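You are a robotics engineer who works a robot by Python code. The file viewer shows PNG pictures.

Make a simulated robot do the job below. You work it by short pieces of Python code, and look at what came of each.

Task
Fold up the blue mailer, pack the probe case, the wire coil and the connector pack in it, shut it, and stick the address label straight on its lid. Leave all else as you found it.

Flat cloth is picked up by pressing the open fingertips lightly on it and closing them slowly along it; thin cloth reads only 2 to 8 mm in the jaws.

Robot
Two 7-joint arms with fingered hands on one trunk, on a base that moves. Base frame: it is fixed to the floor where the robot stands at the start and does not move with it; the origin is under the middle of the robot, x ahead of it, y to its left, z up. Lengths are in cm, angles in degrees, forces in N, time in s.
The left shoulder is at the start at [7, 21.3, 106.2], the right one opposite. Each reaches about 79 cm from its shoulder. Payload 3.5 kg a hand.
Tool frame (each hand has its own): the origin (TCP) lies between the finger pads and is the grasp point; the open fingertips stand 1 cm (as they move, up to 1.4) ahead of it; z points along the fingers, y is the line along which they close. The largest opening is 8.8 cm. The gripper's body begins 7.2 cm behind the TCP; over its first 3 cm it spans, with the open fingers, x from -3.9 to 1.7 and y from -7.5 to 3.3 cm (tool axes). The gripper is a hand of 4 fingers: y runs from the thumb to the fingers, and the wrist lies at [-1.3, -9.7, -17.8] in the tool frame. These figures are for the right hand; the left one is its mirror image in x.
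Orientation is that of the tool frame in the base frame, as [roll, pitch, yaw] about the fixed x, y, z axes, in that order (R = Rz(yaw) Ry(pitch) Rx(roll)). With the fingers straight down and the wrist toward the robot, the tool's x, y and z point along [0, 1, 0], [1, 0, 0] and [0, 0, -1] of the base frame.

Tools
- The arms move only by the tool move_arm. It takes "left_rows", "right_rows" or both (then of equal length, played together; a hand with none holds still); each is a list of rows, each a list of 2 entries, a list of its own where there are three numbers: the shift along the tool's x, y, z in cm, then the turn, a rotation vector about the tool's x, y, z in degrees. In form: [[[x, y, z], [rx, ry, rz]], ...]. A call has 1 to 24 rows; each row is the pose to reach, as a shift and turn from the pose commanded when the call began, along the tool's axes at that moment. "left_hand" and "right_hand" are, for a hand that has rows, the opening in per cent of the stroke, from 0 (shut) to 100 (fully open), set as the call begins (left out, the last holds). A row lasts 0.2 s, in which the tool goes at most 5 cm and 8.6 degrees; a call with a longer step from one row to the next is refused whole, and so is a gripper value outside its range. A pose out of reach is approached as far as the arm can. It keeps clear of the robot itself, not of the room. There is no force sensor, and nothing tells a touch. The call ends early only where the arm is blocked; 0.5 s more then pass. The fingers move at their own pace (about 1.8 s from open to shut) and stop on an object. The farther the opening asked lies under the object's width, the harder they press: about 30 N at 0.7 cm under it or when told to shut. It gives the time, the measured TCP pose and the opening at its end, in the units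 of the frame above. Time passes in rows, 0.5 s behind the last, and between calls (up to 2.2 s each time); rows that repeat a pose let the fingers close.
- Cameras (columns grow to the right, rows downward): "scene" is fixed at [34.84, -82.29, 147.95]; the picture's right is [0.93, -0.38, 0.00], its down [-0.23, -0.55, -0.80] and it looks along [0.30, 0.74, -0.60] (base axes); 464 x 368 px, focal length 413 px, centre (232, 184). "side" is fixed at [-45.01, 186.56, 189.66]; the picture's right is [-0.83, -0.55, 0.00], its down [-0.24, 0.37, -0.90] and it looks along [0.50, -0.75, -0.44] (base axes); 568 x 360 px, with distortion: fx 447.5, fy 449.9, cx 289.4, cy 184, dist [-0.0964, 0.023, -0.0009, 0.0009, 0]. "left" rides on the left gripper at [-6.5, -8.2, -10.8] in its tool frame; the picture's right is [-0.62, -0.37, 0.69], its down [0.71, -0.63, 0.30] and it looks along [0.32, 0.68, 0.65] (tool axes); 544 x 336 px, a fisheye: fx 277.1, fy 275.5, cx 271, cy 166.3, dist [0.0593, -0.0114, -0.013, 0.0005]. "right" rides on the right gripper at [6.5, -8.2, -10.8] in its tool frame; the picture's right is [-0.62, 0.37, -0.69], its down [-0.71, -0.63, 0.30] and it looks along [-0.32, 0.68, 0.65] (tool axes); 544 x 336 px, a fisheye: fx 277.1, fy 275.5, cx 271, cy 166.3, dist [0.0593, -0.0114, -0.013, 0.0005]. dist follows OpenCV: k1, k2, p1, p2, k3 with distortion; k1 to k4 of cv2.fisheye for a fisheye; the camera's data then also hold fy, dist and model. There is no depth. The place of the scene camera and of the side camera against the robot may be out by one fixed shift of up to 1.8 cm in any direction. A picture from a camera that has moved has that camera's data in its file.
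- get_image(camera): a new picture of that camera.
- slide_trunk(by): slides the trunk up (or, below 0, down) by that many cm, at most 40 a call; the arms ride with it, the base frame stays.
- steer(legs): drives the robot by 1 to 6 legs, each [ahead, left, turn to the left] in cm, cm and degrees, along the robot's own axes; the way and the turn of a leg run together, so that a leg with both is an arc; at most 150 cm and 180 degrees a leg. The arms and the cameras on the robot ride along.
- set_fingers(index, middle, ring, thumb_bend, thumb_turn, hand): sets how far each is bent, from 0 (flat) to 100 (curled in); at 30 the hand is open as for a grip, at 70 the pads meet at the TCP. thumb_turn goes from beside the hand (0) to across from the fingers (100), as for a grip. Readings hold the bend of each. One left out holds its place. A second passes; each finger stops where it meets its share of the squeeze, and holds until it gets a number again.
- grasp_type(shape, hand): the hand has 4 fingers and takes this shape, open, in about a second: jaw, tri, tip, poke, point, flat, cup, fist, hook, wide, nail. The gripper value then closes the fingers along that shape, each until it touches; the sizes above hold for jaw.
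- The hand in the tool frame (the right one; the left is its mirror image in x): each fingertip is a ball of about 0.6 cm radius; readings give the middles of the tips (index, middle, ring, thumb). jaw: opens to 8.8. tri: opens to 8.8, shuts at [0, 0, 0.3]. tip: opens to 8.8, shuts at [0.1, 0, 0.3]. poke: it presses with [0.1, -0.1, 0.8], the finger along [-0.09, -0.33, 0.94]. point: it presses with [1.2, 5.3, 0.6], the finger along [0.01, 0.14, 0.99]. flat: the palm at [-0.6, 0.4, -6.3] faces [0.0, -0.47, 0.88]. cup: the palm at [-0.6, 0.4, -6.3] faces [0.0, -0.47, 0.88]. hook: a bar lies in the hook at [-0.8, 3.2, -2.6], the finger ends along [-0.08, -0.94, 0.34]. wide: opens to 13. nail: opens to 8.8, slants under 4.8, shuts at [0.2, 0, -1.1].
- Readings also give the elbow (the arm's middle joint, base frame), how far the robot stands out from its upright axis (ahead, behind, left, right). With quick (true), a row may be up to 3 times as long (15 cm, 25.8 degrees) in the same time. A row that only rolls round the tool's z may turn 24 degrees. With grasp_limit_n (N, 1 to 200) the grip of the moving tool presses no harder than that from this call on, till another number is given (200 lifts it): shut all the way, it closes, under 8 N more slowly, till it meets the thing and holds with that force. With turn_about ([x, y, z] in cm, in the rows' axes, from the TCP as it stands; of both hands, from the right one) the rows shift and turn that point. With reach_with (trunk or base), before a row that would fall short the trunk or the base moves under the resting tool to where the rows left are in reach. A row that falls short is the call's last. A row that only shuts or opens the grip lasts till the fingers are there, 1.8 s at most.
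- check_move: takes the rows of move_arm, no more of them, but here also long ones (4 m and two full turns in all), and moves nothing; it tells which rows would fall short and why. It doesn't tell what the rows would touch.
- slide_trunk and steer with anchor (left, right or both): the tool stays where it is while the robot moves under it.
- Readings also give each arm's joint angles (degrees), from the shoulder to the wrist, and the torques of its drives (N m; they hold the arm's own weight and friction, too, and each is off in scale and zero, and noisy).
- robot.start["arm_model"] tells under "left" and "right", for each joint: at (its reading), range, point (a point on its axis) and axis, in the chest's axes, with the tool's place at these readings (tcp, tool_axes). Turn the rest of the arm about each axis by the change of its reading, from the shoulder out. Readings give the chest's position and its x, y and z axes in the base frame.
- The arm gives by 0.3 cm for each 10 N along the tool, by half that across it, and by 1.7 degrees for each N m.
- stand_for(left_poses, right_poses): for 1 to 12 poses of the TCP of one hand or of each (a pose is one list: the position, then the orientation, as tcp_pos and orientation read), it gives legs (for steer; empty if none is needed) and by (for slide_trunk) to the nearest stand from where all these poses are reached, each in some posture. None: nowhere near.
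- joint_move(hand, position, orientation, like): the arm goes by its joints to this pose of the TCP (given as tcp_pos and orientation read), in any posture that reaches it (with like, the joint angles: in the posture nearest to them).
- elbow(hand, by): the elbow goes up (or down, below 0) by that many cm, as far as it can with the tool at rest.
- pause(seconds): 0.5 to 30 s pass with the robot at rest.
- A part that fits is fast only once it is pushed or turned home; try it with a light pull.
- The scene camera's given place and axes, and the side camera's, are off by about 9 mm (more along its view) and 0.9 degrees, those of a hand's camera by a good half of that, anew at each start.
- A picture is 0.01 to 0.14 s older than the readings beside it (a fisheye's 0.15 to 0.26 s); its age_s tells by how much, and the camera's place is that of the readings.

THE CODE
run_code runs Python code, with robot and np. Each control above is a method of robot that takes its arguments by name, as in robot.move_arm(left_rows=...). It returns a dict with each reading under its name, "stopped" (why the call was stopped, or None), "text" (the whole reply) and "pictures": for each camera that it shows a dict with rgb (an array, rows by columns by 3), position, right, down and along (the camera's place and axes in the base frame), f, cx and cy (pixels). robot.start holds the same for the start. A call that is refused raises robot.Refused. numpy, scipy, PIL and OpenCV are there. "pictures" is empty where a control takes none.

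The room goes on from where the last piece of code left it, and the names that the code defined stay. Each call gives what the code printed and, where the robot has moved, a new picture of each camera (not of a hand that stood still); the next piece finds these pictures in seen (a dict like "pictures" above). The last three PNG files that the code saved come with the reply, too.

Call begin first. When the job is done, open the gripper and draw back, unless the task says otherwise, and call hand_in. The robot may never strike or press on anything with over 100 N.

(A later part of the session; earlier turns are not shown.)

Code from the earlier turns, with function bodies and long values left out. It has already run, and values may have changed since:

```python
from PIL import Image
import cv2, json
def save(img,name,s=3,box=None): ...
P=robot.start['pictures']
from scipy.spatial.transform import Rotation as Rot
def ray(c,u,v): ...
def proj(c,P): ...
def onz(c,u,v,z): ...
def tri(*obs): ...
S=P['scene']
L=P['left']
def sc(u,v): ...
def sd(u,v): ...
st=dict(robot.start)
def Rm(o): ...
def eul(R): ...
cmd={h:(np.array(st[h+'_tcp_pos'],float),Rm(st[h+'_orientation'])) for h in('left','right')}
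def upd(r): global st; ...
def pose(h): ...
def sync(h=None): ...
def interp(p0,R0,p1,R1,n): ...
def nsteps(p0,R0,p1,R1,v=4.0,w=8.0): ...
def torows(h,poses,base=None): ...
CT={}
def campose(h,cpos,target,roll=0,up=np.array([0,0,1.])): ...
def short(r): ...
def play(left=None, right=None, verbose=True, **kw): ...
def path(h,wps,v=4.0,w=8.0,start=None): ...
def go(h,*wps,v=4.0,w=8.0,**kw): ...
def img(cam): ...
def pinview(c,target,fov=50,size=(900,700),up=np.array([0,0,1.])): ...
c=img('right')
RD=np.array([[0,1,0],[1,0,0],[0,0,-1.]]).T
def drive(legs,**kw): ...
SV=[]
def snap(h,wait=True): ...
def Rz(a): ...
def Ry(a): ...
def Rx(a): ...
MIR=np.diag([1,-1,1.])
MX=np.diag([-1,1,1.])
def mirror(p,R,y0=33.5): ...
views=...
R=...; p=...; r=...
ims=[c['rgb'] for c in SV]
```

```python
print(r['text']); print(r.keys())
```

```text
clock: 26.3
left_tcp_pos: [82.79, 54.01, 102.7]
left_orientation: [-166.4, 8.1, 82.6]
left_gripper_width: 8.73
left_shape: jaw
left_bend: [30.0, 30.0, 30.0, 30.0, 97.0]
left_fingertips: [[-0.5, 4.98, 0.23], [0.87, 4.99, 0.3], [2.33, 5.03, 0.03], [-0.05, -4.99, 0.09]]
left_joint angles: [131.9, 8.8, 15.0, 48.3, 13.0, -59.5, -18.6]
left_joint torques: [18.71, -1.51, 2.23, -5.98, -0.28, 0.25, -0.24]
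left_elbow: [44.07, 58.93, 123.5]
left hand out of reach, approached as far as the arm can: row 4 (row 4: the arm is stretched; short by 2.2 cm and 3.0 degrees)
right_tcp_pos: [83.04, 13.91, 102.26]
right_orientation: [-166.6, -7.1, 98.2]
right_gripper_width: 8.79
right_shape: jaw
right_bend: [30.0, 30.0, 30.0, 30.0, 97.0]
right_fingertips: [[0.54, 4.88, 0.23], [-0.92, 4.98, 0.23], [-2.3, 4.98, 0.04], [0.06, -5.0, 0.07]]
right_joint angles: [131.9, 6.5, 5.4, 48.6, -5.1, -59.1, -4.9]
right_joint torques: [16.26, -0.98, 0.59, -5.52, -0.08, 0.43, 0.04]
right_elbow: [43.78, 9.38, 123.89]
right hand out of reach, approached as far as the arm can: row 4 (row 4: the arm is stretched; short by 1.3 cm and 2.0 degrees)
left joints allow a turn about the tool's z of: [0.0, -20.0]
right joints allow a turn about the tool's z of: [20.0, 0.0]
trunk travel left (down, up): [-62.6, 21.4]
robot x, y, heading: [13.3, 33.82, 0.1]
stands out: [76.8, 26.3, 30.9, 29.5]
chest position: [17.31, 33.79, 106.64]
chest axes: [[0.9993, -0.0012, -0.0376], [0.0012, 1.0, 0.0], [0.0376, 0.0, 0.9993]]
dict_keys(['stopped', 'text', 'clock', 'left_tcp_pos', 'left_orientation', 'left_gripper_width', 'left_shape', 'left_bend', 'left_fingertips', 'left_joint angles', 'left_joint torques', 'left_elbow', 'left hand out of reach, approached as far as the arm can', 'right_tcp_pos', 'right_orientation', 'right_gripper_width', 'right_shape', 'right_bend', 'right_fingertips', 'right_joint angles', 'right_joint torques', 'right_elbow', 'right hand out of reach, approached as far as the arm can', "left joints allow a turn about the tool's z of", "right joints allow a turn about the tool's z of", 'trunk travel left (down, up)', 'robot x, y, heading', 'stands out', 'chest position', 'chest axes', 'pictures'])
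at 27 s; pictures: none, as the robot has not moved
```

```python
STD=set(robot.start.keys())
def extra(r): return {k:v for k,v in r.items() if k not in STD and 'allow a turn' not in k}
def play(left=None,right=None,verbose=True,**kw):
    seqs={h:s for h,s in(('left',left),('right',right)) if s}
    n=max(len(s) for s in seqs.values())
    for h in seqs: seqs[h]=list(seqs[h])+[seqs[h][-1]]*(n-len(seqs[h]))
    r=None
    for i in range(0,n,24):
        a={h+'_rows':torows(h,s[i:i+24]) for h,s in seqs.items()}
        r=upd(robot.move_arm(**a,**kw))
        for h,s in seqs.items(): cmd[h]=s[i:i+24][-1]
        kw={k:v for k,v in kw.items() if not k.endswith('_hand')}
        ex=extra(r)
        if ex: print('EXTRA',ex)
        if r['stopped'] or any('reach' in k for k in ex):
            print('STOPPED',r['stopped']); print(short(r))
            for h in seqs: sync(h)
            raise RuntimeError('move ended early')
    if verbose: print(short(r))
    return r
sync()
def ortho(c,z,x0,x1,y0,y1,s=10):
    # image: up = +x, left = +y
    xs=x1-(np.arange(int((x1-x0)*s))+.5)/s; ys=y1-(np.arange(int((y1-y0)*s))+.5)/s
    Y,X=np.meshgrid(ys,xs)
    m=proj(c,np.stack([X.ravel(),Y.ravel(),np.full(X.size,z)],1)).reshape(*X.shape,2).astype(np.float32)
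    return cv2.remap(c['rgb'],m[...,0],m[...,1],cv2.INTER_CUBIC),m
# hand masks (jaw open)
def handmask(h):
    A=np.stack([c['rgb'].astype(float) for c in SV if c['h']==h])
    m=np.zeros((336,544),np.uint8)
    poly=np.array([[270,150],[345,128],[385,130],[490,200],[544,190],[544,336],[385,336],[370,265],[300,295],[210,320],[202,290],[280,245],[310,200],[280,190]])
    if h=='left': poly=poly.copy();poly[:,0]=542-poly[:,0]
    cv2.fillPoly(m,[poly],1); return cv2.dilate(m,np.ones((9,9),np.uint8))
HM={h:handmask(h) for h in('left','right')}
B=(46,112,-2,70)
O=[]
for c in SV:
    im,m=ortho(c,80,*B)
    v=cv2.remap(1-HM[c['h']],m[...,0],m[...,1],cv2.INTER_NEAREST)
    O.append((im,m,v))
Image.fromarray(np.hstack([O[8][0],O[9][0]])).save('a.png')
```

```text
at 27 s; pictures: a.png
```

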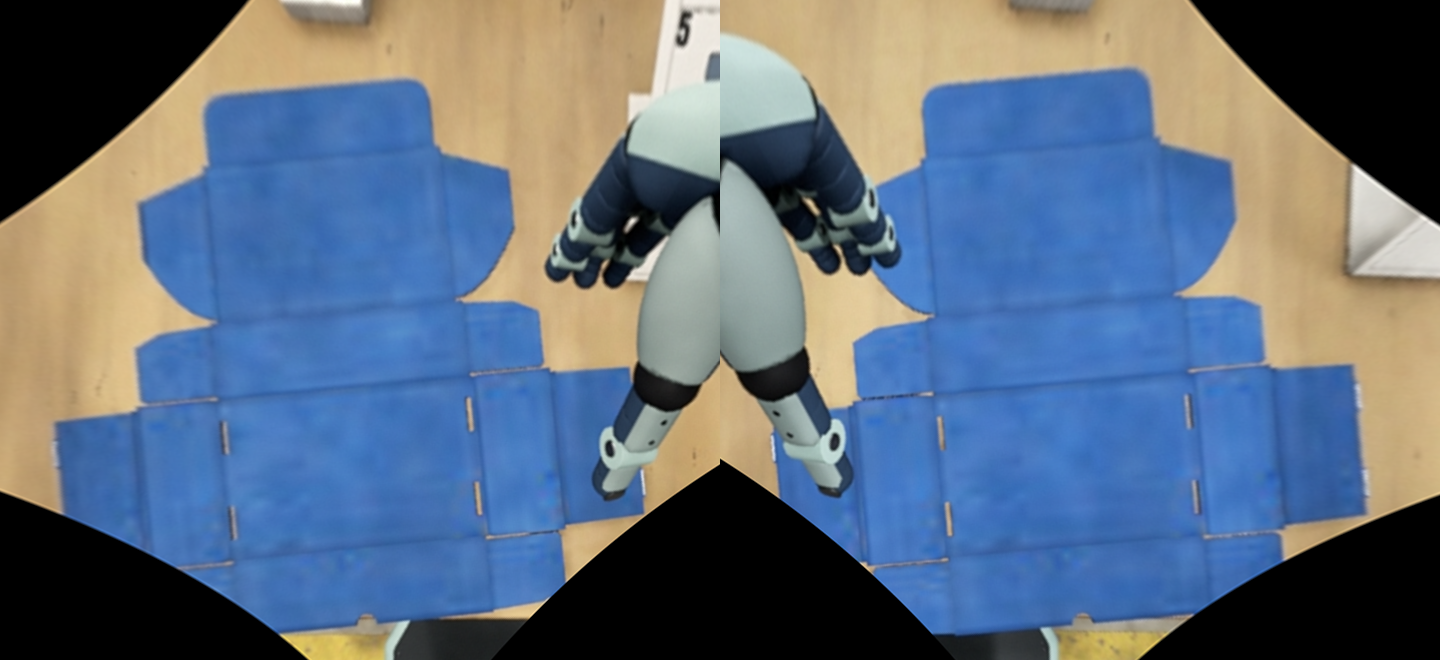

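```python
from scipy.optimize import least_squares
def blue(im):
    f=im.astype(np.float32)+1; return (f[...,2]-f[...,0])/(f[...,2]+f[...,0])
sc0=img('scene'); sd0=img('side')
allc=list(SV)+[dict(S,h='scene'),dict(sd0,h='side'),dict(L,h='left',tcp=None)]
O=[]
for c in allc:
    im,m=ortho(c,80,*B)
    hm=HM[c['h']] if c['h'] in HM else np.zeros(c['rgb'].shape[:2],np.uint8)
    v=cv2.remap(1-hm,m[...,0],m[...,1],cv2.INTER_NEAREST)
    O.append((cv2.GaussianBlur(blue(im),(0,0),1.5),m,v))
feat=[(207,103),(425,84),(206,170),(440,149),(509,169),(139,204),(144,257),(513,228),(215,320),(459,299),(137,349),(538,309),(139,405),(543,367),(56,422),(629,367),(225,436),(232,522),(469,413),(478,497),(564,528),(494,608),(367,620)]
refs=[(8,f) for f in feat]+[(9,(645,514)),(9,(143,565)),(9,(562,531))]
obs=[];pts=[]
hw=17;sr=22
for ri,(u,v) in refs:
    T=O[ri][0][v-hw:v+hw+1,u-hw:u+hw+1]
    if O[ri][2][v-hw:v+hw+1,u-hw:u+hw+1].min()==0: continue
    j=len(pts);pts.append([B[1]-(v+.5)/10,B[3]-(u+.5)/10])
    for i,(b,m,val) in enumerate(O):
        v0=max(0,v-hw-sr);u0=max(0,u-hw-sr)
        W=b[v0:v+hw+sr+1,u0:u+hw+sr+1]
        res=cv2.matchTemplate(W,T,cv2.TM_CCOEFF_NORMED)
        a,bb=np.unravel_index(res.argmax(),res.shape)
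        if res.max()<0.85 or a in(0,res.shape[0]-1) or bb in(0,res.shape[1]-1): continue
        vv=v0+a+hw;uu=u0+bb+hw
        if val[vv-hw:vv+hw+1,uu-hw:uu+hw+1].min()==0: continue
        da=(res[a-1,bb]-res[a+1,bb])/(2*(res[a-1,bb]-2*res[a,bb]+res[a+1,bb]));db=(res[a,bb-1]-res[a,bb+1])/(2*(res[a,bb-1]-2*res[a,bb]+res[a,bb+1]))
        px=proj(allc[i],[B[1]-(vv+da+.5)/10,B[3]-(uu+db+.5)/10,80])[0]
        obs.append((i,j,px))
print(len(pts),len(obs),np.bincount([o[0] for o in obs]))
names=['left','right','scene','side']
def corr(c,x):
    Rc=np.stack([c['right'],c['down'],c['along']],1)
    U,_,Vt=np.linalg.svd(Rc);Rc=U@Vt
    d=dict(c);d['position']=np.array(c['position'])+Rc@x[:3];Rn=Rc@Rot.from_rotvec(x[3:],degrees=True).as_matrix()
    d['right'],d['down'],d['along']=Rn.T;return d
def resid(x):
    z=x[24];Pp=x[25:].reshape(-1,2)
    cs=[corr(c,x[6*names.index(c['h']):][:6]) for c in allc]
    r=[(proj(cs[i],[*Pp[j],z])[0]-px)/0.6 for i,j,px in obs]
    pr=np.r_[np.tile([.3,.3,.3,.35,.35,.35],2),np.tile([1.2,1.2,1.2,.6,.6,.6],2)]
    return np.r_[np.concatenate(r),x[:24]/pr]
x0=np.r_[np.zeros(24),80,np.array(pts).ravel()]
sol=least_squares(resid,x0,loss='soft_l1')
print(sol.x[:24].reshape(4,6),sol.x[24]); rr=resid(sol.x)[:-24].reshape(-1,2)*.6
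print([round(float(np.sqrt((rr[[o[0]==i for o in obs]]**2).mean())),2) for i in range(len(allc))])
J=sol.jac;print(np.sqrt(np.diag(np.linalg.inv(J.T@J)))[:25])
```

```text
21 156 [ 9 11  8 10  7 11 11 11 21 16  7 12  0 14  8]
[[ 0.27  0.   -0.52 -0.12 -0.04 -0.16]
 [-0.09 -0.23 -1.18 -0.1   0.73  0.1 ]
 [-0.    0.    0.    0.    0.    0.  ]
 [-0.22  0.2  -1.14  0.13 -0.06 -0.46]] 80.34901473510939
code10:48: RuntimeWarning: Mean of empty slice.
  print([round(float(np.sqrt((rr[[o[0]==i for o in obs]]**2).mean())),2) for i in range(len(allc))])
numpy/_core/_methods.py:144: RuntimeWarning: invalid value encountered in scalar divide
  ret = ret.dtype.type(ret / rcount)
[0.26, 0.36, 0.75, 0.44, 1.06, 0.56, 0.24, 0.37, 0.39, 0.38, 0.45, 0.48, nan, 0.65, 0.51]
[0.09 0.1  0.07 0.11 0.1  0.07 0.1  0.11 0.08 0.11 0.12 0.08 1.2  1.2  1.2  0.6  0.6  0.6  0.91 0.9  1.1  0.23 0.23 0.3  0.05]
at 27 s; pictures: none, as the robot has not moved
```

```python
CAL={n:sol.x[6*i:6*i+6].copy() for i,n in enumerate(names)}
def cc(c,h=None): return corr(c,CAL[h or c['h']])
out=[]
for c in SV[8:10]:
    h=c['h'];p,R=c['tcp'];tips=p+np.array(st[h+'_fingertips'])@R.T
    im=cv2.resize(c['rgb'],None,fx=4,fy=4,interpolation=cv2.INTER_CUBIC)
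    for cam,col in((c,(255,0,0)),(cc(c),(0,255,0))):
        for t,q in zip(tips,proj(cam,tips)):
            rad=0.6/np.linalg.norm(t-cam['position'])*277*4
            cv2.circle(im,(int(q[0]*4+1.5),int(q[1]*4+1.5)),int(rad),col,1,cv2.LINE_AA)
    out.append(im[520:1344,760:1400])
Image.fromarray(np.hstack(out)).save('a.png')
B2=(46,116,-2,70)
acc=0;wt=0
for c in SV:
    k=cc(c);im,m=ortho(k,80.3,*B2,s=16)
    v=cv2.remap((1-HM[c['h']]),m[...,0],m[...,1],cv2.INTER_NEAREST).astype(np.float32)
    v=cv2.erode(v,np.ones((9,9)))
    ar=np.abs(np.gradient(m[...,0],axis=0)*np.gradient(m[...,1],axis=1)-np.gradient(m[...,0],axis=1)*np.gradient(m[...,1],axis=0))
    w=v*ar**3+1e-12*v;acc=acc+im*w[...,None];wt=wt+w
mos=(acc/(wt[...,None]+1e-20)).astype(np.uint8)
def grid(im,B,s,step=5):
    im=im.copy()
    for x in range(int(np.ceil(B[0]/step))*step,int(B[1]),step):
        v=int((B[1]-x)*s);cv2.line(im,(0,v),(12,v),(255,255,255),1);cv2.putText(im,str(x),(14,v+4),0,.45,(255,255,255),1)
    for y in range(int(np.ceil(B[2]/step))*step,int(B[3]),step):
        u=int((B[3]-y)*s);cv2.line(im,(u,0),(u,12),(255,255,255),1);cv2.putText(im,str(y),(u-8,26),0,.45,(255,255,255),1)
    return im
Image.fromarray(grid(mos,B2,16)).save('b.png')
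```

```text
at 27 s; pictures: a.png, b.png
```

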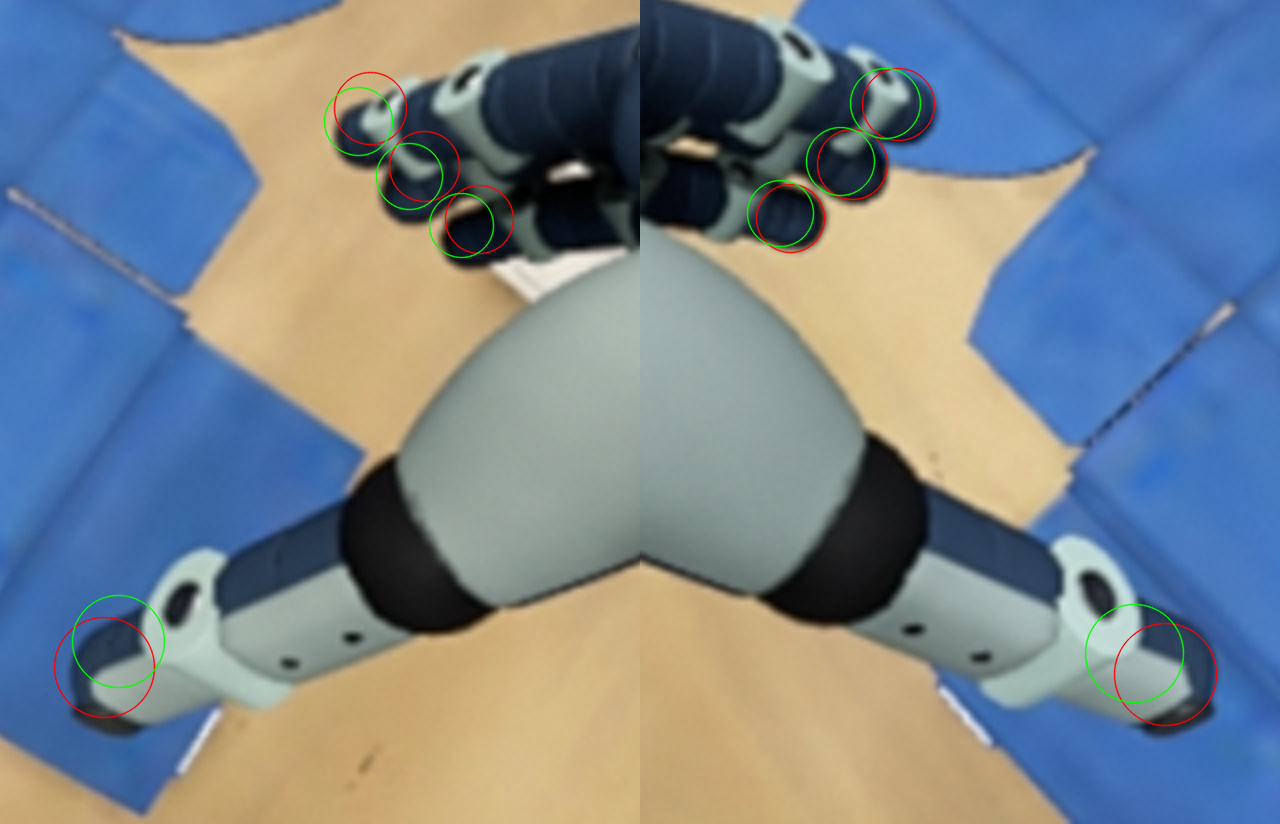

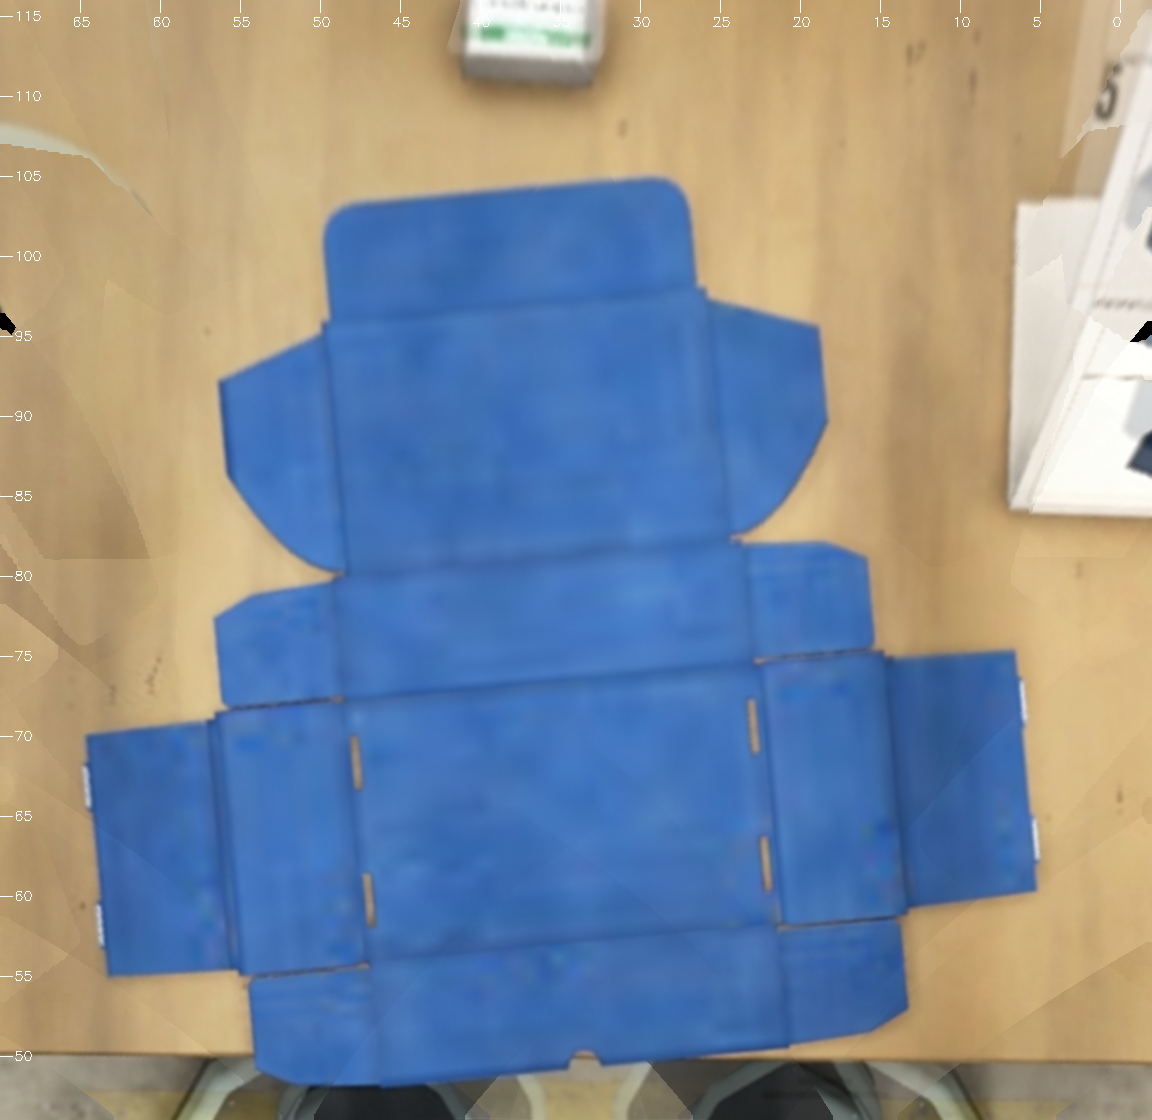

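```python
tipobs={'right':[(365,127),(414,187),(471,235),(113,675)],'left':[(257,105),(212,167),(150,218),(527,678)]}
NOM={'right':(np.array([6.5,-8.2,-10.8]),CT['right'][1]),'left':(np.array([-6.5,-8.2,-10.8]),CT['left'][1])}
for h in NOM:
    ps=[c['tcp'][1].T@(c['position']-c['tcp'][0]) for c in SV if c['h']==h]
    Rs=Rot.from_matrix([c['tcp'][1].T@np.stack([c['right'],c['down'],c['along']],1) for c in SV if c['h']==h])
    print(np.mean(ps,0),np.std(ps,0),(Rs*Rs.mean().inv()).as_rotvec(degrees=True).std(0))
    NOM[h]=(np.mean(ps,0),Rs.mean().as_matrix())
CT=NOM
def toolcam(h):
    d=dict(P[h]);d['position']=NOM[h][0];d['right'],d['down'],d['along']=NOM[h][1].T;return d
# scene matches with a wide search
b,m,val=O[12];hw=22;sr=45
obs=[o for o in obs if o[0]!=12]
for j,pp in enumerate(pts):
    u=int(round((B[3]-pp[1])*10-.5));v=int(round((B[1]-pp[0])*10-.5))
    ri=8 if O[8][2][v-hw:v+hw+1,u-hw:u+hw+1].min()>0 else 9
    T=O[ri][0][v-hw:v+hw+1,u-hw:u+hw+1]
    v0=max(0,v-hw-sr);u0=max(0,u-hw-sr)
    res=cv2.matchTemplate(b[v0:v+hw+sr+1,u0:u+hw+sr+1],T,cv2.TM_CCOEFF_NORMED)
    a,bb=np.unravel_index(res.argmax(),res.shape)
    vv=v0+a+hw;uu=u0+bb+hw
    if res.max()>0.88 and ri==8:
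        obs.append((12,j,proj(allc[12],[B[1]-(vv+.5)/10,B[3]-(uu+.5)/10,80])[0])); print(j,vv-v,uu-u,round(res.max(),2),end=' | ')
NV=len(allc)
I=np.array([o[0] for o in obs]);Jx=np.array([o[1] for o in obs]);PX=np.array([o[2] for o in obs])
def resid(x,tw=1.0):
    z=x[24];nz=x[25:25+6*NV].reshape(-1,6);Pp=x[25+6*NV:].reshape(-1,2);Pp=np.c_[Pp,np.full(len(Pp),z)]
    r=np.zeros((len(obs),2))
    for i,c in enumerate(allc):
        k=corr(c,x[6*names.index(c['h']):][:6]+nz[i]);s=I==i
        if s.any(): r[s]=(proj(k,Pp[Jx[s]])-PX[s])/0.4
    t=[]
    for h in('left','right'):
        k=corr(toolcam(h),x[6*names.index(h):][:6])
        t.append((proj(k,st[h+'_fingertips'])-(np.array(tipobs[h])+[760-1.5,520-1.5])/4).ravel()/tw)
    pr=np.r_[np.tile([.3,.3,.45,.35,.35,.35],2),np.tile([1.2,1.2,1.5,.6,.6,.6],2)]
    return np.r_[r.ravel(),np.concatenate(t),x[:24]/pr,(nz/np.array([.08,.08,.08,.1,.1,.1])).ravel()]
x0=np.r_[np.zeros(24),80,np.zeros(6*NV),np.array(pts).ravel()]
sol=least_squares(resid,x0,loss='soft_l1')
print();print(sol.x[:24].reshape(4,6),sol.x[24]); R_=resid(sol.x);rr=R_[:2*len(obs)].reshape(-1,2)*.4
print([round(float(np.sqrt((rr[I==i]**2).mean())),2) for i in range(NV)]);print(R_[2*len(obs):][:16])
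print(sol.x[25:25+6*NV].reshape(-1,6))
J=sol.jac;print(np.sqrt(np.diag(np.linalg.inv(J.T@J)))[:25])
```

```text
[  6.46  -8.24 -10.94] [0.1  0.06 0.03] [0.07 0.06 0.07]
[ -6.52  -8.21 -10.79] [0.09 0.09 0.09] [0.1  0.06 0.07]
0 -45 -3 0.95 | 1 -45 -2 0.97 | 2 -45 -4 0.98 | 3 -45 -1 0.99 | 4 -44 -3 0.98 | 5 -45 -6 0.97 | 6 -45 -5 0.99 | 7 -44 -6 0.95 | 8 -41 -7 0.95 | 9 -44 -7 0.98 | 10 -43 -6 0.98 | 11 -37 -4 0.96 | 12 -44 -8 0.98 | 17 -32 -8 0.98 | 18 -39 34 0.92 | 19 -34 -11 0.95 | 20 -32 -9 0.98 | 
[[ 0.12 -0.06 -0.05 -0.11  0.11 -0.07]
 [-0.07 -0.41 -0.72 -0.09  0.58  0.16]
 [-1.19  1.36 -0.93  0.16 -0.71 -0.29]
 [-0.36  0.38 -0.86  0.12 -0.08 -0.42]] 80.08331409720877
[0.08, 0.14, 0.17, 0.08, 0.11, 0.16, 0.17, 0.16, 0.31, 0.16, 0.09, 0.18, 1.51, 0.64, 0.16]
[ 0.29  0.82  0.09  0.13  0.2   0.65 -1.48 -0.67 -0.37  1.13  0.44  0.02 -0.57  0.57  0.69 -0.7 ]
[[-0.03  0.01 -0.03 -0.03 -0.03  0.01]
 [ 0.05  0.01 -0.07 -0.05  0.08 -0.06]
 [-0.09 -0.03 -0.04  0.03 -0.08  0.  ]
 [ 0.03 -0.11  0.01  0.07  0.05  0.02]
 [ 0.01 -0.12  0.11  0.05  0.05  0.06]
 [ 0.16 -0.03  0.01  0.04  0.06  0.04]
 [ 0.04 -0.01 -0.01  0.04  0.06 -0.03]
 [-0.04  0.07 -0.05 -0.02 -0.09  0.05]
 [ 0.05  0.02 -0.01 -0.06  0.07 -0.03]
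 [-0.06 -0.02  0.    0.03 -0.09 -0.05]
 [-0.04  0.   -0.05 -0.01 -0.05  0.01]
 [ 0.   -0.05 -0.    0.05  0.02 -0.01]
 [-0.    0.   -0.    0.   -0.01 -0.01]
 [-0.    0.   -0.    0.   -0.   -0.01]
 [-0.    0.04  0.   -0.12 -0.03 -0.01]]
[0.05 0.05 0.09 0.11 0.11 0.09 0.05 0.06 0.1  0.12 0.12 0.11 0.47 0.39 0.52 0.18 0.21 0.17 0.85 0.82 0.96 0.22 0.23 0.25 0.12]
at 27 s; pictures: none, as the robot has not moved
```

```python
CAL={n:sol.x[6*i:6*i+6].copy() for i,n in enumerate(names)}
Pp=sol.x[25+6*NV:].reshape(-1,2);zt=sol.x[24];nz=sol.x[25:25+6*NV].reshape(-1,6)
def mosaic(cams,z,B2,s):
    acc=0;wt=0
    for k in cams:
        im,m=ortho(k,z,*B2,s=s)
        v=cv2.remap((1-HM[k['h']]),m[...,0],m[...,1],cv2.INTER_NEAREST).astype(np.float32)
        v=cv2.erode(v,np.ones((9,9)))
        ar=np.abs(np.gradient(m[...,0],axis=0)*np.gradient(m[...,1],axis=1)-np.gradient(m[...,0],axis=1)*np.gradient(m[...,1],axis=0))*s*s
        w=v*ar**3+1e-12*v;acc=acc+im*w[...,None];wt=wt+w
    return (acc/(wt[...,None]+1e-20)).astype(np.uint8)
cams=[corr(c,CAL[c['h']]+nz[i]) for i,c in enumerate(SV)]
M=cv2.GaussianBlur(blue(mosaic(cams,zt,B,10)),(0,0),1.5)
for nm,c0 in(('scene',S),('side',sd0)):
  for it in range(2):
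    k=corr(c0,CAL[nm]);b=cv2.GaussianBlur(blue(ortho(k,zt,*B)[0]),(0,0),1.5);hw=22;sr=15;ob=[]
    for pp in Pp:
        u=int(round((B[3]-pp[1])*10-.5));v=int(round((B[1]-pp[0])*10-.5))
        if v+hw+sr>=b.shape[0] or u-hw-sr<0: continue
        res=cv2.matchTemplate(b[v-hw-sr:v+hw+sr+1,u-hw-sr:u+hw+sr+1],M[v-hw:v+hw+1,u-hw:u+hw+1],cv2.TM_CCOEFF_NORMED)
        a,bb=np.unravel_index(res.argmax(),res.shape)
        if res.max()>.88: ob.append(([B[1]-(v+.5)/10,B[3]-(u+.5)/10,zt],proj(k,[B[1]-(v+a-sr+.5)/10,B[3]-(u+bb-sr+.5)/10,zt])[0]))
    f=lambda x:np.r_[((proj(corr(c0,x),[o[0] for o in ob])-np.array([o[1] for o in ob]))/.4).ravel(),x/np.array([1.2,1.2,1.5,.6,.6,.6])]
    s2=least_squares(f,CAL[nm],loss='soft_l1');CAL[nm]=s2.x
  print(nm,len(ob),s2.x,np.sqrt((f(s2.x)[:-6]**2).mean())*.4)
# box frame
def boxcam(k,o,a):
    R=Rz(a);d=dict(k);d['position']=R.T@(np.array(k['position'])-np.array(o))
    for n in('right','down','along'): d[n]=R.T@np.array(k[n])
    return d
print(Pp[16:20])
o=Pp[16:20].mean(0);dv=(Pp[16]+Pp[17]-Pp[18]-Pp[19]);a=np.degrees(np.arctan2(-dv[0],dv[1]));print(o,a)
BO=np.array([o[0],o[1],80.]);BA=a
B3=(-18,42,-31,31)
mos=mosaic([boxcam(k,BO,BA) for k in cams],zt-80,B3,20)
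Image.fromarray(grid(mos,B3,20,2)).save('a.png')
```

```text
scene 17 [-0.66  1.83  0.04  0.4  -0.97 -0.31] 0.23072575083233052
side 13 [-0.25  0.6  -0.23  0.14 -0.13 -0.26] 0.2219214376101214
[[62.39 22.23]
 [59.17 13.5 ]
 [51.2  20.41]
 [50.05 33.5 ]]
[55.7  22.41] -131.85049677129734
at 27 s; pictures: a.png
```

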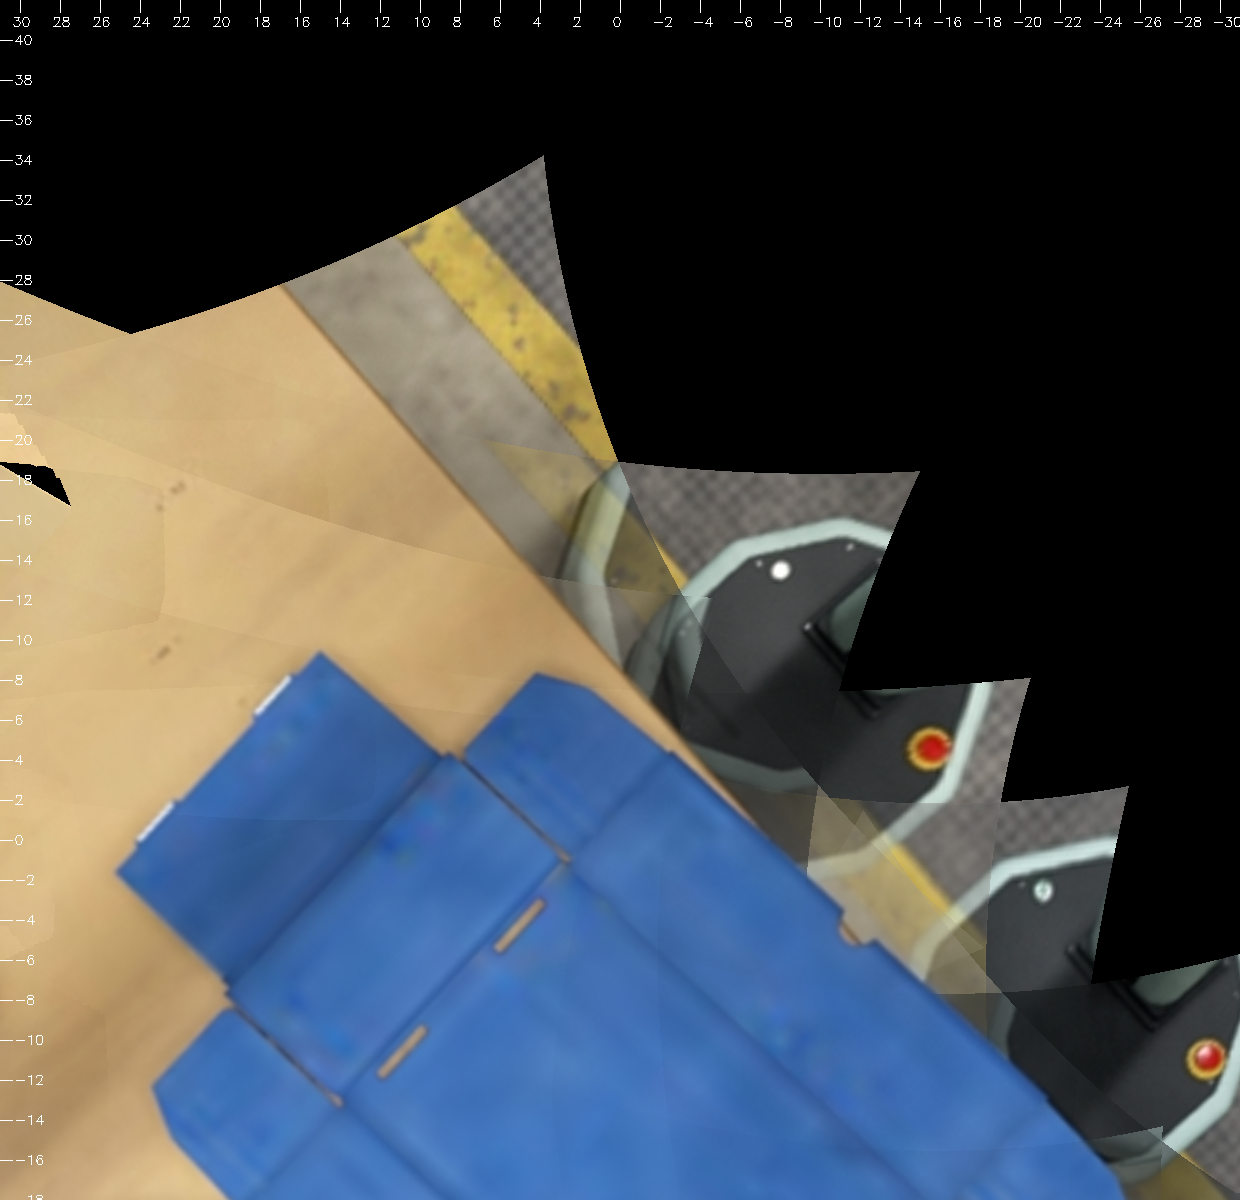

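```python
print(Pp[12:18])
sl=Pp[13:17]
o=sl.mean(0);dv=(sl[0]+sl[1]-sl[2]-sl[3]);a=np.degrees(np.arctan2(-dv[0],dv[1]));print(o,a)
BO=np.array([o[0],o[1],80.]);BA=a
B3=(-18,42,-31,31)
mos=mosaic([boxcam(k,BO,BA) for k in cams],zt-80,B3,20)
Image.fromarray(grid(mos,B3,20,2)).save('a.png')
```

```text
[[70.31 64.54]
 [68.79 47.73]
 [60.08 47.06]
 [70.95 23.09]
 [62.39 22.23]
 [59.17 13.5 ]]
[65.55 35.03] 5.1689361581806965
at 27 s; pictures: a.png
```

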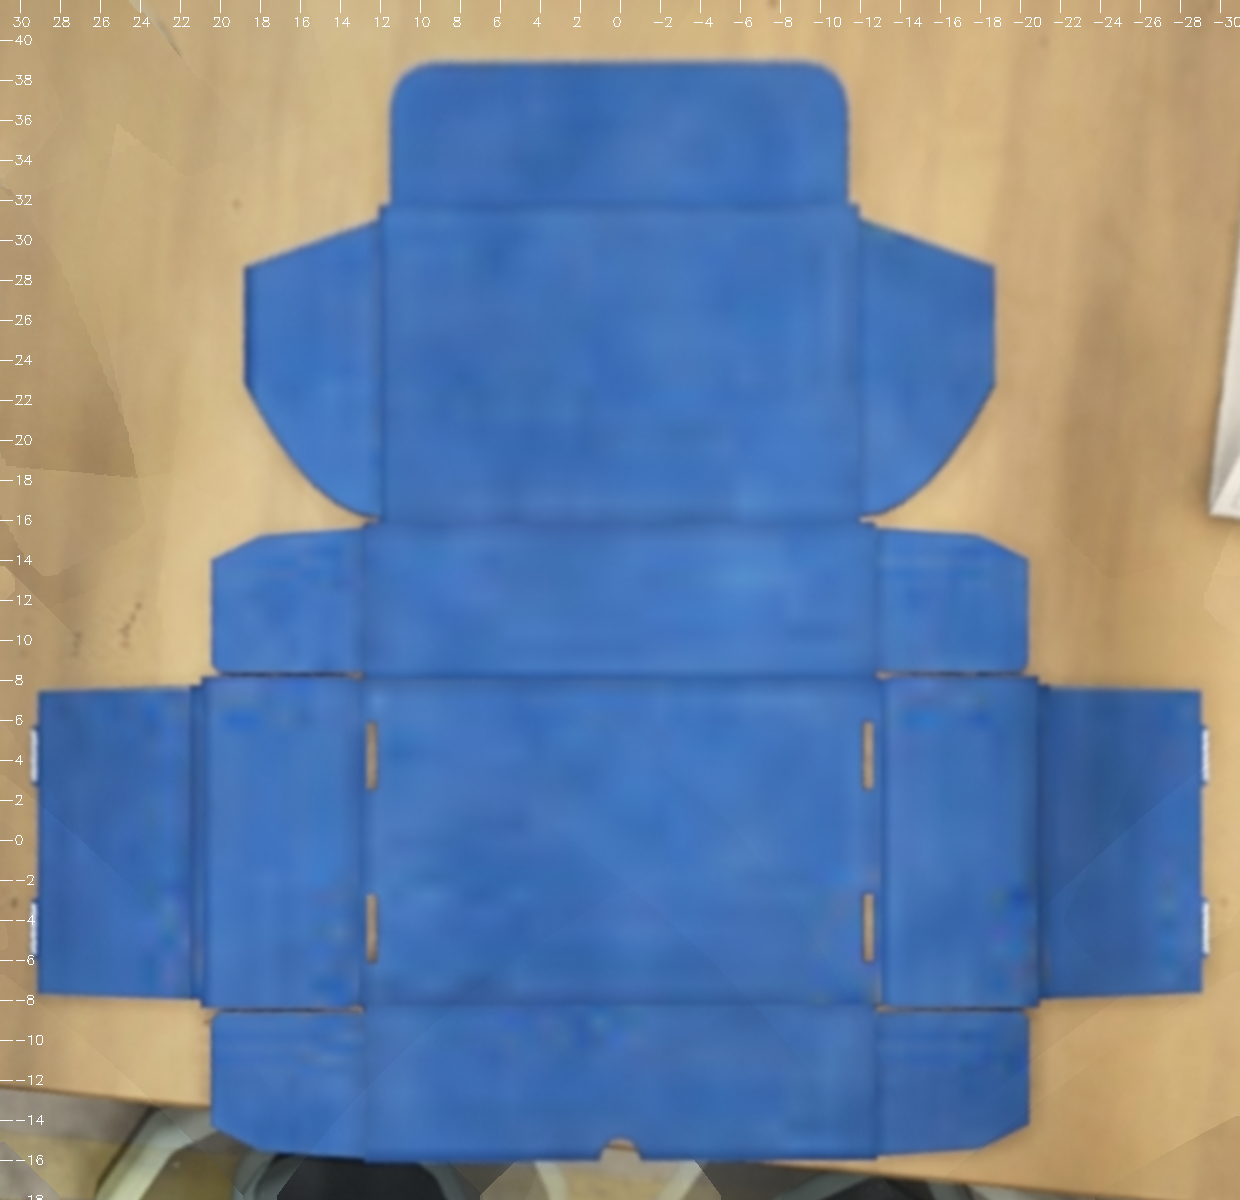

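```python
def shape(h,s):
    r=upd(robot.grasp_type(shape=s,hand=h)); return r
def fingers(h,**kw):
    r=upd(robot.set_fingers(hand=h,**kw)); return r
pl,Rl=campose('left',[66,50,108],[80,25,104],0)
pl,Rl=np.array([74,56,100.]),Rz(-50)@Ry(-15)@RD
r=play(right=path('right',[([72,24,102],Ry(10)@RD)]),left=path('left',[(pl,Rl)]))
FT={}
for b in(0,15,30,45,60,70,85,100):
    r=fingers('right',index=b,middle=b,ring=b,thumb_bend=0,thumb_turn=0)
    FT[b]=np.array(r['right_fingertips']);print(b,r['right_bend'],r['right_fingertips'])
r=fingers('right',index=0,middle=0,ring=0)
for tt in(0,50,100):
  for b in(0,30,50,70,100):
    r=fingers('right',thumb_bend=b,thumb_turn=tt)
    print(tt,b,r['right_bend'][3:],r['right_fingertips'][3])
shape('right','jaw');c=snap('left');save(c['rgb'],'a.png',2)
```

```text
t=29.8 stop=None
 left: [73.95 56.37 99.86] [164.4  -0.8  40.1] w=8.73 err=[-0.05  0.37 -0.14] rot=[ 0.06 -1.    0.1 ]
 right: [ 72.17  23.96 101.82] [-171.     0.1   89.4] w=8.79 err=[ 0.17 -0.04 -0.18] rot=[-0.11 -1.   -0.6 ]
0 [4.0, 0.0, 1.0, 4.0, 21.0] [[0.95, 7.6, -1.49], [-0.86, 8.91, -1.64], [-2.65, 8.23, -2.04], [8.3, -4.88, -5.34]]
15 [14.0, 15.0, 15.0, 0.0, 2.0] [[0.68, 6.75, -0.72], [-0.91, 6.99, -0.27], [-2.55, 6.74, -0.77], [8.99, -3.92, -7.46]]
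30 [31.0, 30.0, 30.0, 0.0, 2.0] [[0.52, 4.8, 0.32], [-0.9, 5.13, 0.47], [-2.31, 4.98, 0.01], [8.99, -3.92, -7.46]]
45 [42.0, 44.0, 45.0, 0.0, 2.0] [[0.51, 3.62, 0.39], [-0.94, 3.38, 0.38], [-2.29, 3.44, -0.06], [8.99, -3.92, -7.46]]
60 [60.0, 60.0, 60.0, 0.0, 2.0] [[0.48, 1.68, 0.32], [-0.9, 1.74, 0.41], [-2.33, 1.75, -0.08], [8.99, -3.92, -7.46]]
70 [69.0, 69.0, 70.0, 0.0, 2.0] [[0.54, 0.59, 0.33], [-0.95, 0.71, 0.44], [-2.4, 0.67, 0.02], [8.99, -3.92, -7.46]]
85 [78.0, 82.0, 82.0, 0.0, 2.0] [[0.41, -0.9, -0.78], [-0.74, -1.03, -1.74], [-2.0, -1.31, -2.01], [8.99, -3.92, -7.46]]
100 [88.0, 96.0, 96.0, 0.0, 2.0] [[0.25, -1.5, -2.86], [-0.81, -1.03, -4.27], [-1.99, -1.44, -4.65], [8.99, -3.92, -7.46]]
0 0 [0.0, 2.0] [8.99, -3.92, -7.46]
0 30 [35.0, 3.0] [9.08, -2.42, -6.67]
0 50 [41.0, 12.0] [8.46, -0.57, -6.04]
0 70 [33.0, 14.0] [7.65, 1.28, -5.28]
0 100 [100.0, 22.0] [3.38, 3.65, -4.41]
50 0 [15.0, 44.0] [6.57, -5.67, -2.73]
50 30 [31.0, 51.0] [5.96, -4.67, -1.74]
50 50 [15.0, 52.0] [5.98, -3.98, -1.52]
50 70 [6.0, 48.0] [5.16, -1.13, -0.87]
50 100 [98.0, 26.0] [2.95, 2.86, -2.92]
100 0 [3.0, 60.0] [4.99, -6.39, -1.87]
100 30 [32.0, 99.0] [0.09, -5.01, 0.18]
100 50 [32.0, 100.0] [-0.13, -3.82, 0.24]
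100 70 [21.0, 100.0] [-0.21, -1.35, 0.36]
100 100 [76.0, 84.0] [0.4, 1.38, -0.42]
at 60 s; pictures: scene, right, left, side, a.png
```

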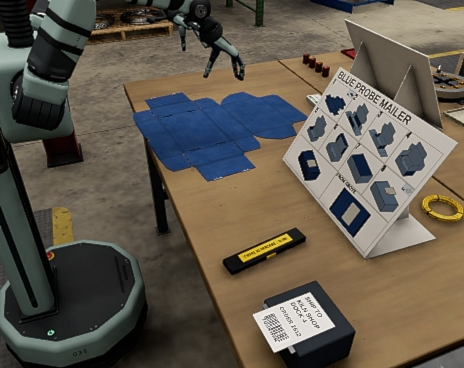

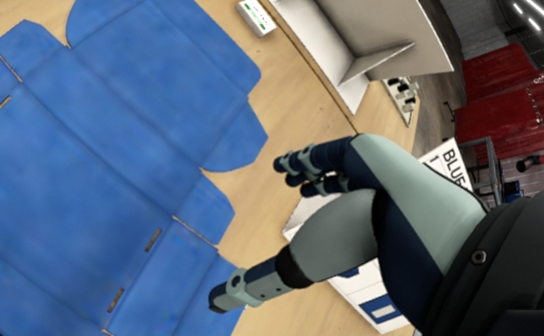

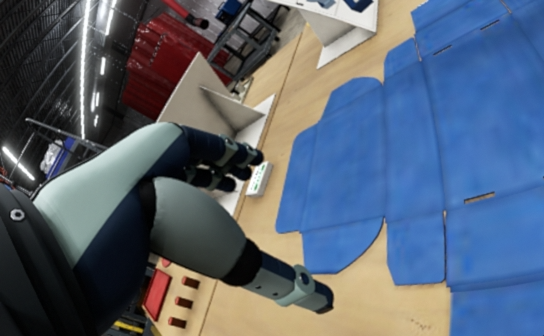

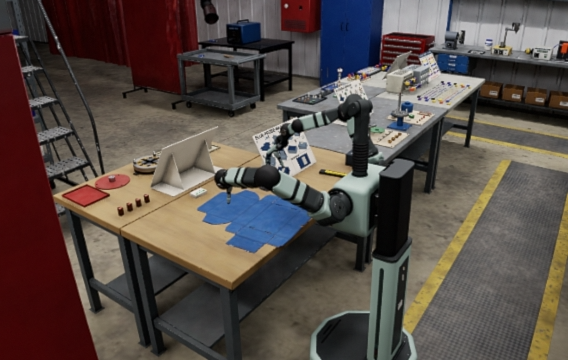

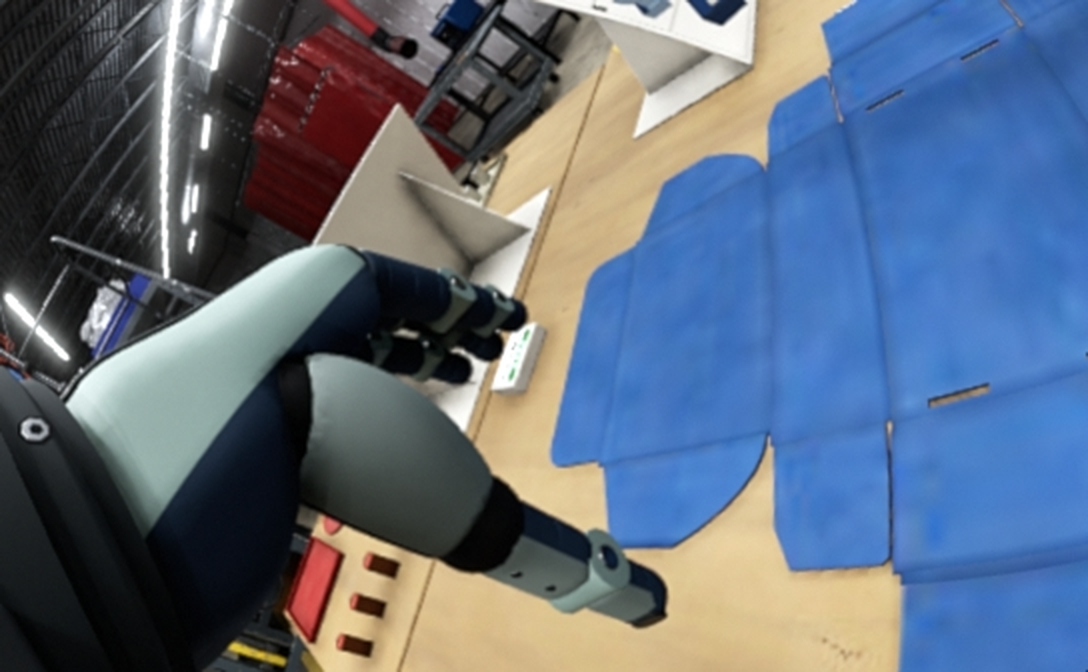

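```python
r=play(right=path('right',[([76,30,90],RD)]),left=path('left',[([70,62,96],Rz(-50)@Ry(-20)@RD)]))
out=[];SH={}
for s in('jaw','point','poke','flat','hook','nail'):
    shape('right',s);upd(robot.pause(seconds=1));c=cc(snap('left'))
    SH[s]=(c,pose('right'),np.array(st['right_fingertips']));print(s,st['right_fingertips'],st['right_bend'])
    out.append(pinview(c,[72,30,96],50,(450,400))['rgb'])
Image.fromarray(np.vstack([np.hstack(out[:3]),np.hstack(out[3:])])).save('a.png')
```

```text
t=61.2 stop=None
 left: [70.1  62.39 95.67] [159.2  -0.5  39.8] w=8.73 err=[ 0.1   0.39 -0.33] rot=[-0.29 -0.9  -0.2 ]
 right: [76.35 30.02 89.91] [178.9   0.2  89.6] w=8.69 err=[ 0.35  0.02 -0.09] rot=[-0.2 -1.1 -0.4]
jaw [[0.45, 4.64, 0.29], [-1.02, 4.97, 0.31], [-2.35, 5.0, 0.09], [0.02, -5.03, 0.14]] [32.0, 30.0, 30.0, 30.0, 97.0]
point [[1.07, 4.89, 0.18], [-0.82, -0.6, -4.75], [-2.13, -0.83, -5.27], [1.44, 2.65, -2.15]] [29.0, 100.0, 100.0, 99.0, 87.0]
poke [[0.32, -0.3, 0.02], [-0.64, -0.32, -3.92], [-2.04, -0.54, -4.53], [0.5, -0.31, -3.42]] [72.0, 93.0, 95.0, 100.0, 100.0]
flat [[1.01, 8.14, -2.11], [-0.91, 8.95, -1.63], [-2.73, 8.16, -2.04], [3.36, 4.72, -3.91]] [0.0, 0.0, 0.0, 70.0, 0.0]
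hook [[0.74, 2.75, -1.34], [-0.82, 3.05, -0.89], [-2.41, 2.57, -1.29], [4.07, 4.07, -3.45]] [59.0, 52.0, 58.0, 78.0, 14.0]
nail [[0.1, 4.95, 0.13], [-0.82, -0.3, -3.86], [-2.1, -0.62, -4.58], [-0.04, -4.95, 0.08]] [31.0, 93.0, 95.0, 34.0, 97.0]
at 77 s; pictures: scene, right, left, side, a.png
```

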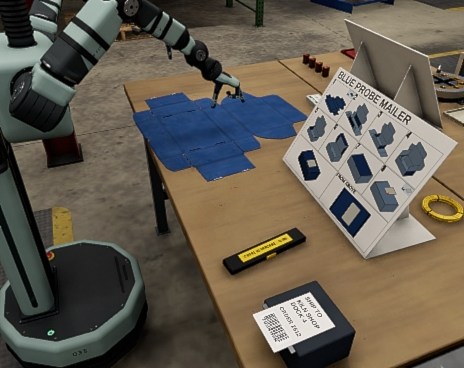

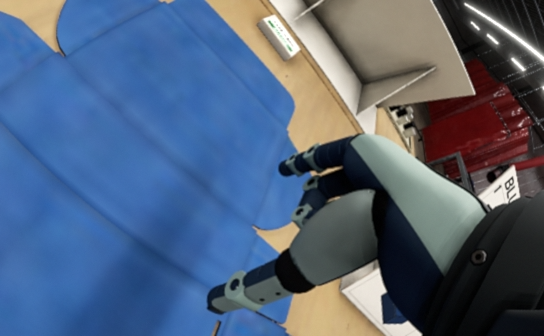

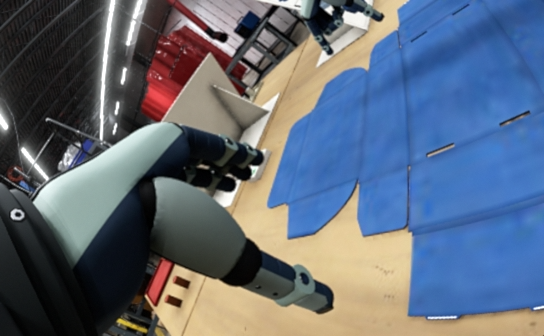

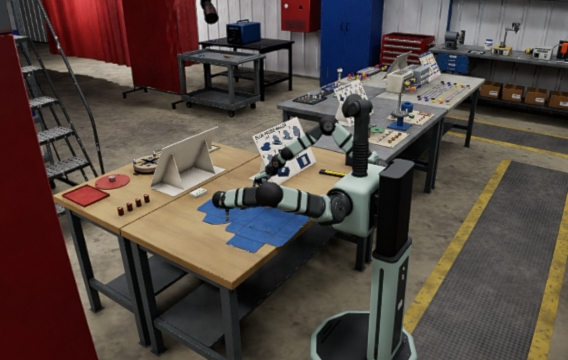

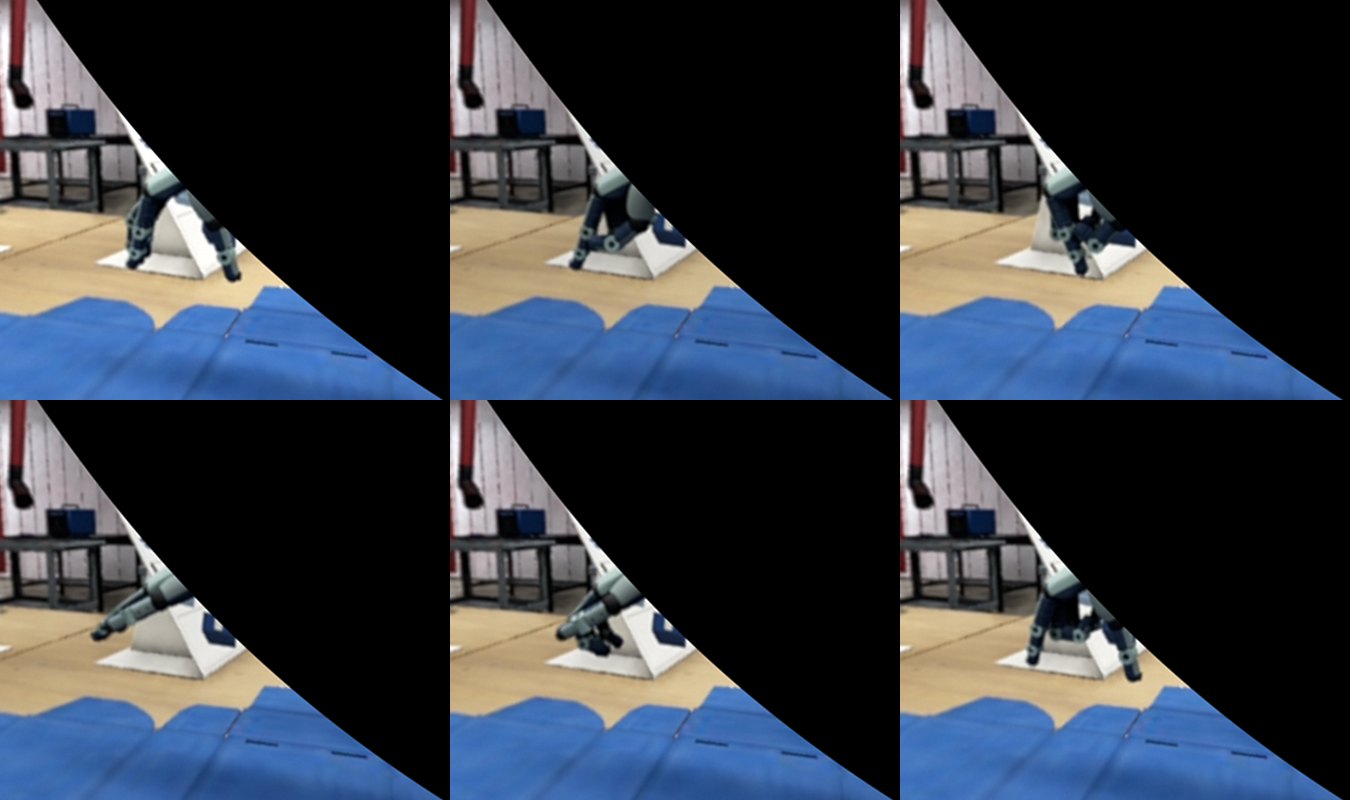

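```python
AM=robot.start['arm_model']
def rodr(a,t):
    K=np.array([[0,-a[2],a[1]],[a[2],0,-a[0]],[-a[1],a[0],0]]);return np.eye(3)+np.sin(t)*K+(1-np.cos(t))*K@K
AMn={h:dict(at=np.array(m['at']),pt=np.array(m['point']),ax=np.array(m['axis'])/np.linalg.norm(m['axis'],axis=1)[:,None],tcp=np.array(m['tcp']),ta=np.array(m['tool_axes']),rg=np.array(m['range'])) for h,m in AM.items()}
def chest(): return np.array(st['chest position']),np.array(st['chest axes']).T
def fk(h,q,ch=None,full=False):
    m=AMn[h];t,R=ch or chest();pts=[];axs=[]
    for i in range(7):
        pts.append(t+R@m['pt'][i]);axs.append(R@m['ax'][i])
        Q=rodr(m['ax'][i],np.radians(q[i]-m['at'][i]));t=t+R@(m['pt'][i]-Q@m['pt'][i]);R=R@Q
    p=t+R@m['tcp'];Rt=R@m['ta'].T
    return (p,Rt,np.array(pts),np.array(axs)) if full else (p,Rt)
for h in AMn:
    p,R,pts_,ax=fk(h,st[h+'_joint angles'],full=True);print(p,pose(h)[0],eul(R),st[h+'_orientation'],pts_[3],st[h+'_elbow'])
    print((pts_-p)@R,ax[6]@R)
```

```text
[66.88 62.25 97.04] [70.02 62.33 95.75] [157.9   -1.96  39.92] [159.2, -0.5, 39.8] [ 30.29  79.29 120.49] [29.97, 79.0, 120.92]
[[-43.87 -13.67 -16.9 ]
 [-39.54 -18.52 -18.7 ]
 [-33.16 -20.82 -24.38]
 [-16.31 -24.83 -36.01]
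 [ -2.36 -14.05 -22.28]
 [  1.25  -9.69 -17.78]
 [  1.26  -6.38 -13.39]] [ 0.  -0.6 -0.8]
[73.34 29.87 91.28] [76.41 29.94 89.81] [176.98   0.16  89.36] [179.0, 0.1, 89.4] [ 42.08  18.24 125.91] [41.47, 17.86, 126.25]
[[-11.11 -51.64 -17.55]
 [-17.86 -51.58 -17.54]
 [-16.53 -45.38 -23.71]
 [-12.08 -29.25 -36.18]
 [ -1.41 -14.71 -22.99]
 [ -1.26  -9.68 -17.78]
 [ -1.26  -6.37 -13.39]] [-0.   0.6  0.8]
at 77 s; pictures: none, as the robot has not moved
```

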